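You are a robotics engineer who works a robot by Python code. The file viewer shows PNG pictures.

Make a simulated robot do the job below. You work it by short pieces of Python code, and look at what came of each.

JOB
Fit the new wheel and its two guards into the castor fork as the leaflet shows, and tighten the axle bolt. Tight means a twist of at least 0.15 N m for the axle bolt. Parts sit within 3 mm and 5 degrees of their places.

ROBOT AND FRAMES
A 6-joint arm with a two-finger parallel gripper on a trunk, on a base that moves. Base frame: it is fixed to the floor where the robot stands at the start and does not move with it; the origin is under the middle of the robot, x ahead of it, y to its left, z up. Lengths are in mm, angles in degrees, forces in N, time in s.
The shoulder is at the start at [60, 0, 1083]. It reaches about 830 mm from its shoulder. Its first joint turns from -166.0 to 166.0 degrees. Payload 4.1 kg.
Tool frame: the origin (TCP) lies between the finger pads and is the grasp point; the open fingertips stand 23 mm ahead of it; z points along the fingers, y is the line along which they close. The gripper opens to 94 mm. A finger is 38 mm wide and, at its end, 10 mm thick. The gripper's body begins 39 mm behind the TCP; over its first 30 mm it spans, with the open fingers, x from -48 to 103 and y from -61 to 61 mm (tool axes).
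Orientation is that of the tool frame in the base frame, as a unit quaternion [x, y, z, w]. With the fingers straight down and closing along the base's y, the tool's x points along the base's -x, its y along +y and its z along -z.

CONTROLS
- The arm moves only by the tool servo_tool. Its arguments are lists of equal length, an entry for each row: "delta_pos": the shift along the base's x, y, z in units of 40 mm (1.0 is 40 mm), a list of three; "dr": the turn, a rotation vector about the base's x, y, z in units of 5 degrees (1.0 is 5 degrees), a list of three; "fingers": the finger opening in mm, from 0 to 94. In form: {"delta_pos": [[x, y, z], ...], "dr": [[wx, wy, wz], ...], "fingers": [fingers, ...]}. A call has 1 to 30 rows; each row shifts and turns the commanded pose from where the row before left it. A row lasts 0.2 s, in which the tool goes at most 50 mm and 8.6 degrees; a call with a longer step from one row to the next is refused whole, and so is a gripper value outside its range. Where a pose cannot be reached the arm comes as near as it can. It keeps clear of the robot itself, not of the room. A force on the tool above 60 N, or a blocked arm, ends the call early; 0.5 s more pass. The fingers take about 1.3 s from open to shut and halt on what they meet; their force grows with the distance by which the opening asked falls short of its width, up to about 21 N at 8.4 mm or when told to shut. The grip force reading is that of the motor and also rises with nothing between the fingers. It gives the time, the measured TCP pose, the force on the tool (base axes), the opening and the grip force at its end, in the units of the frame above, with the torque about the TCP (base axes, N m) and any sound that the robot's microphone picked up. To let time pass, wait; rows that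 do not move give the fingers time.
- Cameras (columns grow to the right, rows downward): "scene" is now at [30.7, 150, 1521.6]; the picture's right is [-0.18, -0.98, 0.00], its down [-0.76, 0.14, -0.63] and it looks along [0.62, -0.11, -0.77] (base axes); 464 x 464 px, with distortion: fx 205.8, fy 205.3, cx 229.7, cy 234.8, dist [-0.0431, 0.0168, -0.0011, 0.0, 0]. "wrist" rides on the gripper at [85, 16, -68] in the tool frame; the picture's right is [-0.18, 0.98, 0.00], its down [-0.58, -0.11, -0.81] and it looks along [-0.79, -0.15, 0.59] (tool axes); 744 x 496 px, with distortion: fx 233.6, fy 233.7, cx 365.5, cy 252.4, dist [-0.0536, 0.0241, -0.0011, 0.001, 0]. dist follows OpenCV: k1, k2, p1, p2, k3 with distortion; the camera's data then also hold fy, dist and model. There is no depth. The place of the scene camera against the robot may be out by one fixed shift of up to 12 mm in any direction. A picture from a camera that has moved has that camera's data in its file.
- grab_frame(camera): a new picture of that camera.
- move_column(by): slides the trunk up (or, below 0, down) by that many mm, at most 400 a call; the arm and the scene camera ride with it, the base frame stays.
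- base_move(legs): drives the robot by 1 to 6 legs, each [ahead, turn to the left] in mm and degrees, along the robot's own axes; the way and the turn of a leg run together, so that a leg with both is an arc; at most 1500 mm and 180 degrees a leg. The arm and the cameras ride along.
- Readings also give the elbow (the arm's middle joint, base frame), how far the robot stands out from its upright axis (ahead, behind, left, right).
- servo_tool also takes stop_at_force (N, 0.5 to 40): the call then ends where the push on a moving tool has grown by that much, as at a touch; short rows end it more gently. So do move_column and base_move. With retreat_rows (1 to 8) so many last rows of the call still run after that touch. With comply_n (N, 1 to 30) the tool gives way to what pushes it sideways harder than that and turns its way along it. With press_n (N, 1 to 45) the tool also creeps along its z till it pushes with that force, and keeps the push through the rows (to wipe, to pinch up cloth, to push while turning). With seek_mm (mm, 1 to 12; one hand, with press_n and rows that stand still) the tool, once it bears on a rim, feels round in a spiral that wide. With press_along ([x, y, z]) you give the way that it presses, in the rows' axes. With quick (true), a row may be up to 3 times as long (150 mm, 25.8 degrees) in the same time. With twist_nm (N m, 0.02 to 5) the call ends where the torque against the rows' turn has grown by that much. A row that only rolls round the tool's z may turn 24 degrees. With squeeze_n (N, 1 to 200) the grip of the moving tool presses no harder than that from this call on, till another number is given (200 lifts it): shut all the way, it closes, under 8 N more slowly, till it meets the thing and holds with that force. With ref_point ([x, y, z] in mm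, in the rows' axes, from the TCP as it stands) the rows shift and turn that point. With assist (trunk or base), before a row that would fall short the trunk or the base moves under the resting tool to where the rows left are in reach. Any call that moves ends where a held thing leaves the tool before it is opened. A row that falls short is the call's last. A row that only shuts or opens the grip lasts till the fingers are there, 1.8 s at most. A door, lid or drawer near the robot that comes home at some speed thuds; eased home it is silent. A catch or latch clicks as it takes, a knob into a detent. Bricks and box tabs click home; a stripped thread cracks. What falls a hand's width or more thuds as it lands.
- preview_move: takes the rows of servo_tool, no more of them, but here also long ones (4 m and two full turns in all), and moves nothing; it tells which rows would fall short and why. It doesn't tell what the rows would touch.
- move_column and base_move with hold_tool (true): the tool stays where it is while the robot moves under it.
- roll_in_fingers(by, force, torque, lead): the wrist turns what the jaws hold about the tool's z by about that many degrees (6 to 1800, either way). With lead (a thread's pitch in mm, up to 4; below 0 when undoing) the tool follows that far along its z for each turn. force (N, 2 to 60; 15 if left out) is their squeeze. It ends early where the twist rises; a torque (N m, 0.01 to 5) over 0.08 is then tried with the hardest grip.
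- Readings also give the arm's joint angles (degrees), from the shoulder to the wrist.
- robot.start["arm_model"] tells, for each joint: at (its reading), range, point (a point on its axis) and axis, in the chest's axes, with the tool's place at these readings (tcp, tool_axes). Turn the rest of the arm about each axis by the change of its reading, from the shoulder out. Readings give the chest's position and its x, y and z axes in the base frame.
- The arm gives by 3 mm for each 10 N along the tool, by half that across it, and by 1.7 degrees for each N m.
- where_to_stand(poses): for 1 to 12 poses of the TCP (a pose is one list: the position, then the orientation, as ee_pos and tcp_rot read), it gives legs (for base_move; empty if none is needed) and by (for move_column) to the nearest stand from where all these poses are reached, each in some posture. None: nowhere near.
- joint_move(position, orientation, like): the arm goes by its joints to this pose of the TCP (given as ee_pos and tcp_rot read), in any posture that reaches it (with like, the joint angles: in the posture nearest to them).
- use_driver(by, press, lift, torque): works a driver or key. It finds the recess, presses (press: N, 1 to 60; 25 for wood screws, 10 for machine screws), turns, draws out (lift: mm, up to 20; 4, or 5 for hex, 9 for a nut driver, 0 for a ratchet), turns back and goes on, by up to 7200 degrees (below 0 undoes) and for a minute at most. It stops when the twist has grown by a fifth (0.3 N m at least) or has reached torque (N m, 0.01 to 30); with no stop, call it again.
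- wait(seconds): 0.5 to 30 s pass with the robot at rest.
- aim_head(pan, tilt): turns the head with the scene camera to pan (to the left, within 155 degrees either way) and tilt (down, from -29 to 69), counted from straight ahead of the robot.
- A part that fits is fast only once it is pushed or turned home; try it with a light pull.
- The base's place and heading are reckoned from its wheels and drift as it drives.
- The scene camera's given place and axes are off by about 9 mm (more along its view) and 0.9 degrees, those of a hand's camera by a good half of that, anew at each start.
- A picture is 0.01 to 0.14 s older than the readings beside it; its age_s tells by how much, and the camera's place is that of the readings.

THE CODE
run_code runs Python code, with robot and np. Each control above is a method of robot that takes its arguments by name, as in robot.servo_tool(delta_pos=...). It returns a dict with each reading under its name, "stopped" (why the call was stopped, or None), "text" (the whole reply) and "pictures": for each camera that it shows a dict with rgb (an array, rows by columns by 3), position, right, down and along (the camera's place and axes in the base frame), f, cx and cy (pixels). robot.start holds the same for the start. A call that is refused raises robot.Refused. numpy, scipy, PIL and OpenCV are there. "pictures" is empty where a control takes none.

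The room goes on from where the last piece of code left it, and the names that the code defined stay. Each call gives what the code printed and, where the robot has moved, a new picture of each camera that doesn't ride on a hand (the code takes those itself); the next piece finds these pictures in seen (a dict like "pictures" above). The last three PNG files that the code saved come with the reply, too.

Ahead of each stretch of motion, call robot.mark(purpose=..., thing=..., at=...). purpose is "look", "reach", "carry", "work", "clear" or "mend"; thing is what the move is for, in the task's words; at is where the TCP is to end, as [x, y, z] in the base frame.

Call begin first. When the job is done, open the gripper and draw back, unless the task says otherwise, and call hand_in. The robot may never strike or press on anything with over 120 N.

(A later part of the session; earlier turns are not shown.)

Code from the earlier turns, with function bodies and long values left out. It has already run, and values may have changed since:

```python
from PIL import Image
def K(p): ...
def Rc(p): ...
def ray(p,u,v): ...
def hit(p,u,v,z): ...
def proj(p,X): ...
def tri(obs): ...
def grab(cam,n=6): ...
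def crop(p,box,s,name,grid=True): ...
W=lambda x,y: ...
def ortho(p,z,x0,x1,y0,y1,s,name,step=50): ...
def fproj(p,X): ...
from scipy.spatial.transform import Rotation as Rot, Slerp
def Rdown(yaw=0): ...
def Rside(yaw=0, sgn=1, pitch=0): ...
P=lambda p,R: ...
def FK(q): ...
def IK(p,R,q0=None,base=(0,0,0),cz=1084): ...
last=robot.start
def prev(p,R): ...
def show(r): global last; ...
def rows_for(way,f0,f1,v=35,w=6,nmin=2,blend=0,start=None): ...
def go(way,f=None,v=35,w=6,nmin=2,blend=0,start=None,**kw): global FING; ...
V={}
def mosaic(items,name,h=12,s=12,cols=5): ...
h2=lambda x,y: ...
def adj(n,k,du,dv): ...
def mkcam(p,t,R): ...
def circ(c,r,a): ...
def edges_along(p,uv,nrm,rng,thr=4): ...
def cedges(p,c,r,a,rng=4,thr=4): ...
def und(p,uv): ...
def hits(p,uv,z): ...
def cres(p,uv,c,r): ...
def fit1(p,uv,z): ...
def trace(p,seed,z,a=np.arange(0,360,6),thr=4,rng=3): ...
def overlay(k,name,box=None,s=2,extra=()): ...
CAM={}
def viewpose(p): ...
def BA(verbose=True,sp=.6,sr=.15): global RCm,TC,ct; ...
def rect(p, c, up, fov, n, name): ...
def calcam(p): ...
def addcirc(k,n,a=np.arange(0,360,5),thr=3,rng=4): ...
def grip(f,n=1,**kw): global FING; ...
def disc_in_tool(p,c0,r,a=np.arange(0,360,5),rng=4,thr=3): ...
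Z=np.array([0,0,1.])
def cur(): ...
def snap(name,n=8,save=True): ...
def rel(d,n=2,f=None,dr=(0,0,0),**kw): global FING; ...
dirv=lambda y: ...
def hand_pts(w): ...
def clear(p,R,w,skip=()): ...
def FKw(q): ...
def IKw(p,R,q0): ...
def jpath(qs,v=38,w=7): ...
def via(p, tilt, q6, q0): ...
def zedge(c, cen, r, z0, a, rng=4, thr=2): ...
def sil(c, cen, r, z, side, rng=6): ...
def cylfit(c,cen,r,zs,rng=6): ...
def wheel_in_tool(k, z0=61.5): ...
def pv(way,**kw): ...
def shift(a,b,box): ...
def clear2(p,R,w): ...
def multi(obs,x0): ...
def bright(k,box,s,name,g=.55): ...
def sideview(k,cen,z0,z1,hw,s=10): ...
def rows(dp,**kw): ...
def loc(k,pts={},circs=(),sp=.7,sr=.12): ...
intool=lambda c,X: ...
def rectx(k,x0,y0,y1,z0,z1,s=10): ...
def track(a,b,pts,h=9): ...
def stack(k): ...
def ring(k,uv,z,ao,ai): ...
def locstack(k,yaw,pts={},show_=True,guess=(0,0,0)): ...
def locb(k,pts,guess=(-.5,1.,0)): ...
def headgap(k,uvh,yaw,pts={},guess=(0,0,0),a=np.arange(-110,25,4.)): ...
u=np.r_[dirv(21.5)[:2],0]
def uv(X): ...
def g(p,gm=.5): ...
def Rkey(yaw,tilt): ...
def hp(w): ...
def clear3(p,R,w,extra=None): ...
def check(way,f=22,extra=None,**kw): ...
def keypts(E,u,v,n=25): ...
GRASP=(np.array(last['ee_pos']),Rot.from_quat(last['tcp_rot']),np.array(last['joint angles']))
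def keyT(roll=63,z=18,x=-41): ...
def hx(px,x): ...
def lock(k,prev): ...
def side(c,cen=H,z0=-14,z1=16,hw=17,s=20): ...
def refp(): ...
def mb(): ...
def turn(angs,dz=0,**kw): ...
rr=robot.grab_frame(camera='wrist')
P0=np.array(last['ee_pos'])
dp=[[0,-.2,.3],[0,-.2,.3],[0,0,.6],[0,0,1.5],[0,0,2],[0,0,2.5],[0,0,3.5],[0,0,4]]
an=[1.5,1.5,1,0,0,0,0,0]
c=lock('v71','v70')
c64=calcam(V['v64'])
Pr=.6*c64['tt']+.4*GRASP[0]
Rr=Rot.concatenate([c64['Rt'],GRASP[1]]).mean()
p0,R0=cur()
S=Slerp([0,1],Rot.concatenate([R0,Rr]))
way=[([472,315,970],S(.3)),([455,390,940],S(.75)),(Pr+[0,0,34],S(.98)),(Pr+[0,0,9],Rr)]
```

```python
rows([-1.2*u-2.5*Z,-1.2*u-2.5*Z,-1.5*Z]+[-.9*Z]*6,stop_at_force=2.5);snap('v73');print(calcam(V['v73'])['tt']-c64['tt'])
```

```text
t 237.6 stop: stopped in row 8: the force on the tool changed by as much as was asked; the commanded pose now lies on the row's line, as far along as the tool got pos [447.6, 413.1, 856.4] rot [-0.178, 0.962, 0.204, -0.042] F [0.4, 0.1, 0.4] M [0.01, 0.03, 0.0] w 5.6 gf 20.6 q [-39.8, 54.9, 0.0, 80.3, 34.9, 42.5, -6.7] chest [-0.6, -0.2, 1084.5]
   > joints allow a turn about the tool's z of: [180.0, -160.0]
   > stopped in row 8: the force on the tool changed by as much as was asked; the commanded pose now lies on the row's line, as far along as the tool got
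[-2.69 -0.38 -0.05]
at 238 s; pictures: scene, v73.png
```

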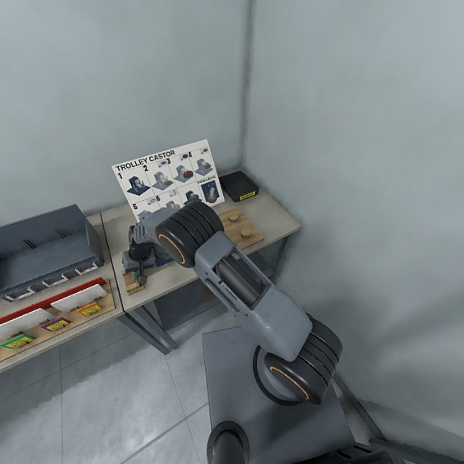

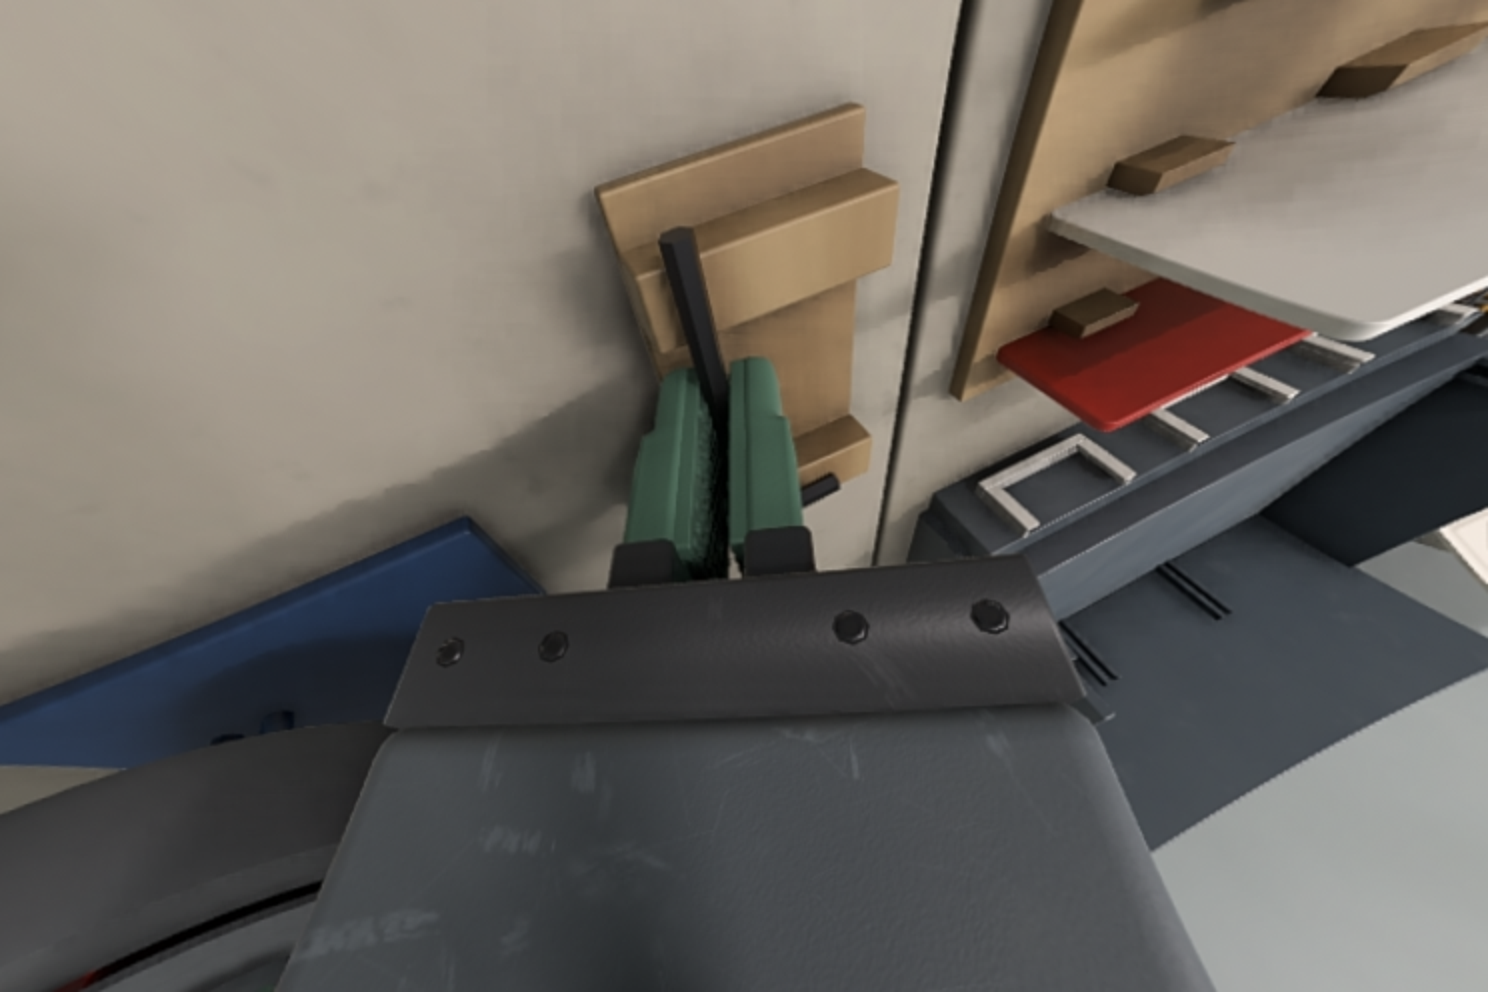

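```python
p0,R0=cur();pe=np.array([385,395,1000.])
way=[(p0-R0.apply([0,0,20])+[0,0,2],None),(p0-R0.apply([0,0,20])+[-4,4,40],None),(pe,Rkey(15,8))]
check(way,f=22,v=22,blend=0)
robot.mark(purpose='clear',thing='hex key',at=pe.tolist())
grip(22)
Rw=rows_for(way,22,22,v=22,start=(p0,R0));Rw['fingers']=[22.]*4+[60.]*(len(Rw['fingers'])-4);FING=60
show(robot.servo_tool(**Rw));snap('v74',16)
s=grab('scene',8);crop(s,(60,130,300,330),5,'a.png')
```

```text
10 [('wheel', 11.4), ('wheel', 11.9), ('wheel', 23.0), ('wheel', 40.3), ('wheel', 58.8), ('wheel', 77.8), ('wheel', 88.2), ('wheel', 101.5), ('wheel', 111.6), ('wheel', 117.0)]
every row is in reach
t 238.3 stop: None pos [447.6, 413.2, 856.2] rot [-0.177, 0.962, 0.204, -0.042] F [0.5, 0.1, 0.7] M [0.01, 0.02, 0.01] w 21.9 gf 0.1 q [-39.8, 55.0, 0.0, 80.3, 34.9, 42.5, -6.7] chest [-0.6, -0.2, 1084.5]
   > mean force: [0.06, 0.24, 0.15]
   > joints allow a turn about the tool's z of: [180.0, -160.0]
t 240.8 stop: None pos [384.1, 395.5, 1000.3] rot [-0.131, 0.989, 0.067, -0.007] F [0.2, 0.2, -0.3] M [-0.02, 0.02, 0.02] w 59.8 gf 0.0 q [-48.3, 31.7, 0.0, 91.3, 8.1, 52.9, 28.7] chest [-0.6, -0.2, 1084.5]
   > joints allow a turn about the tool's z of: [140.0, -200.0]
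at 241 s; pictures: scene, v74.png, a.png
```

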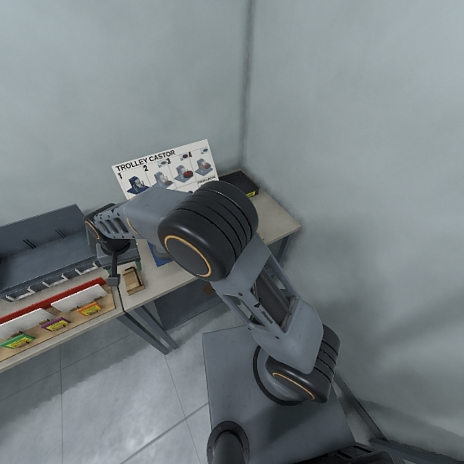

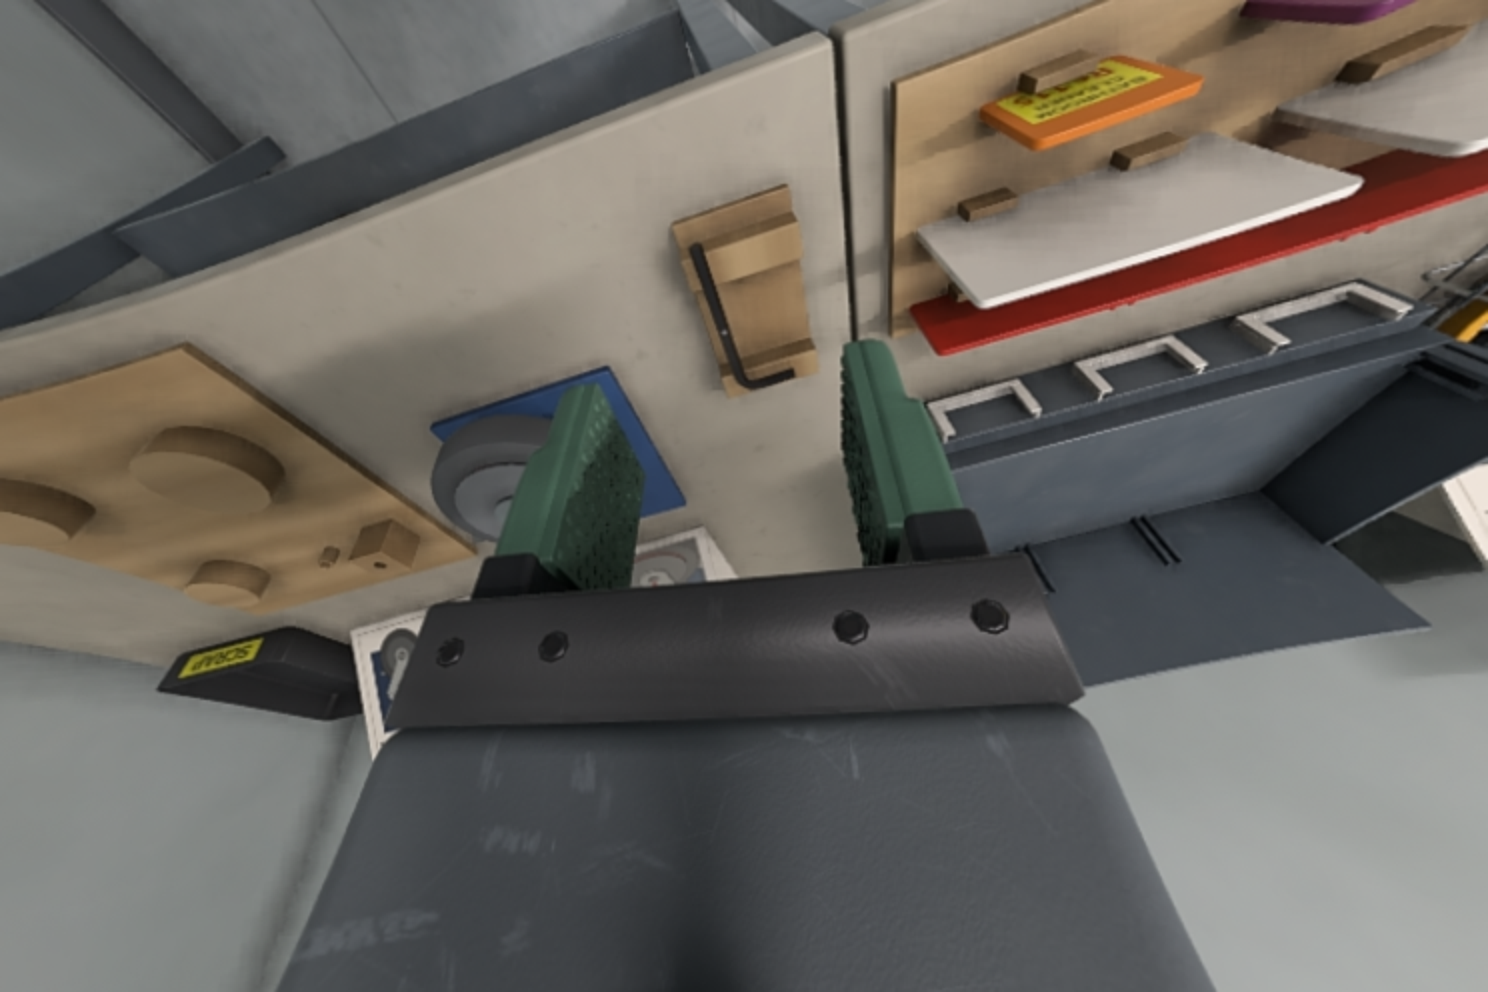

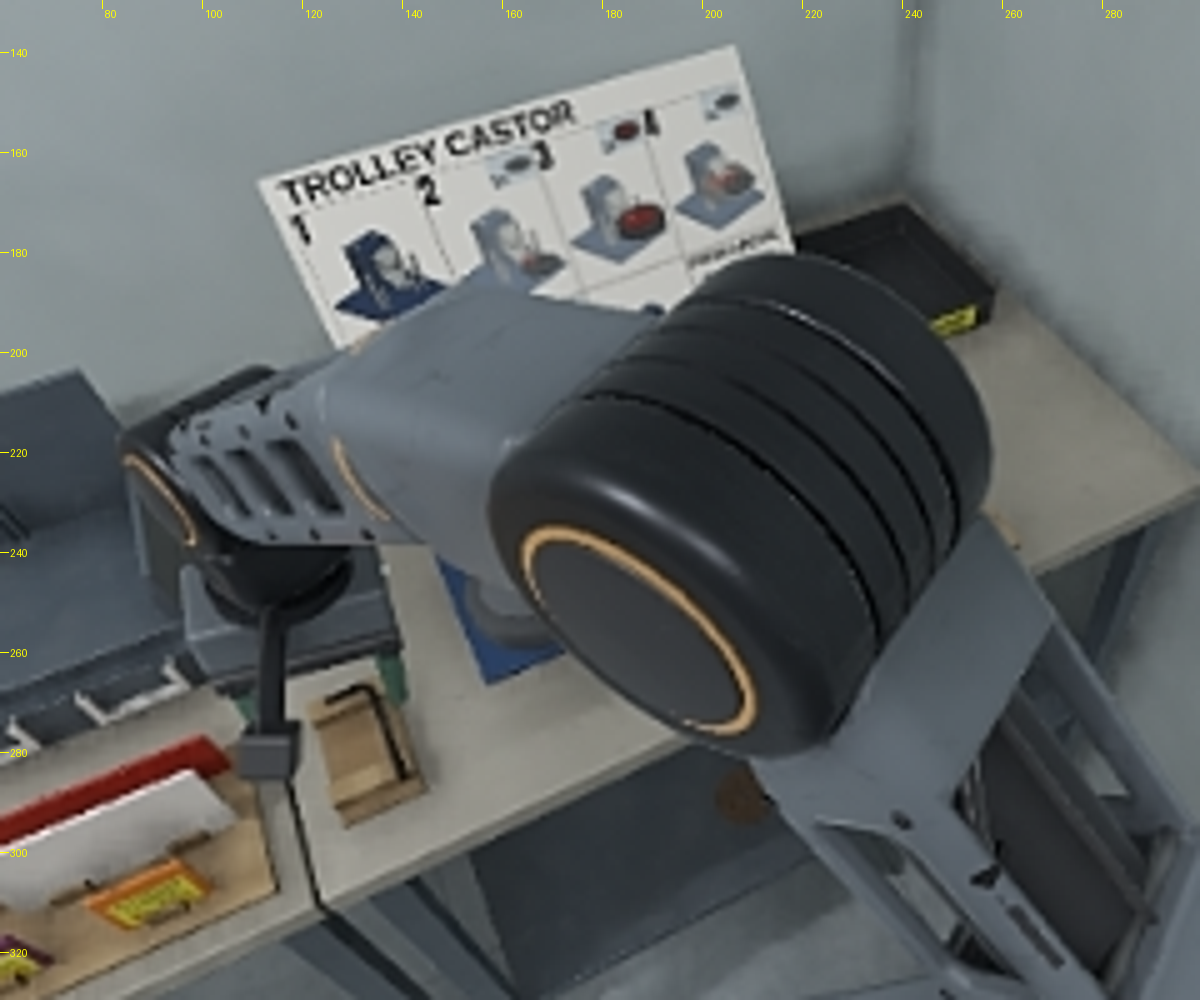

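Request:
hand_in()

```text
Handed in.
```

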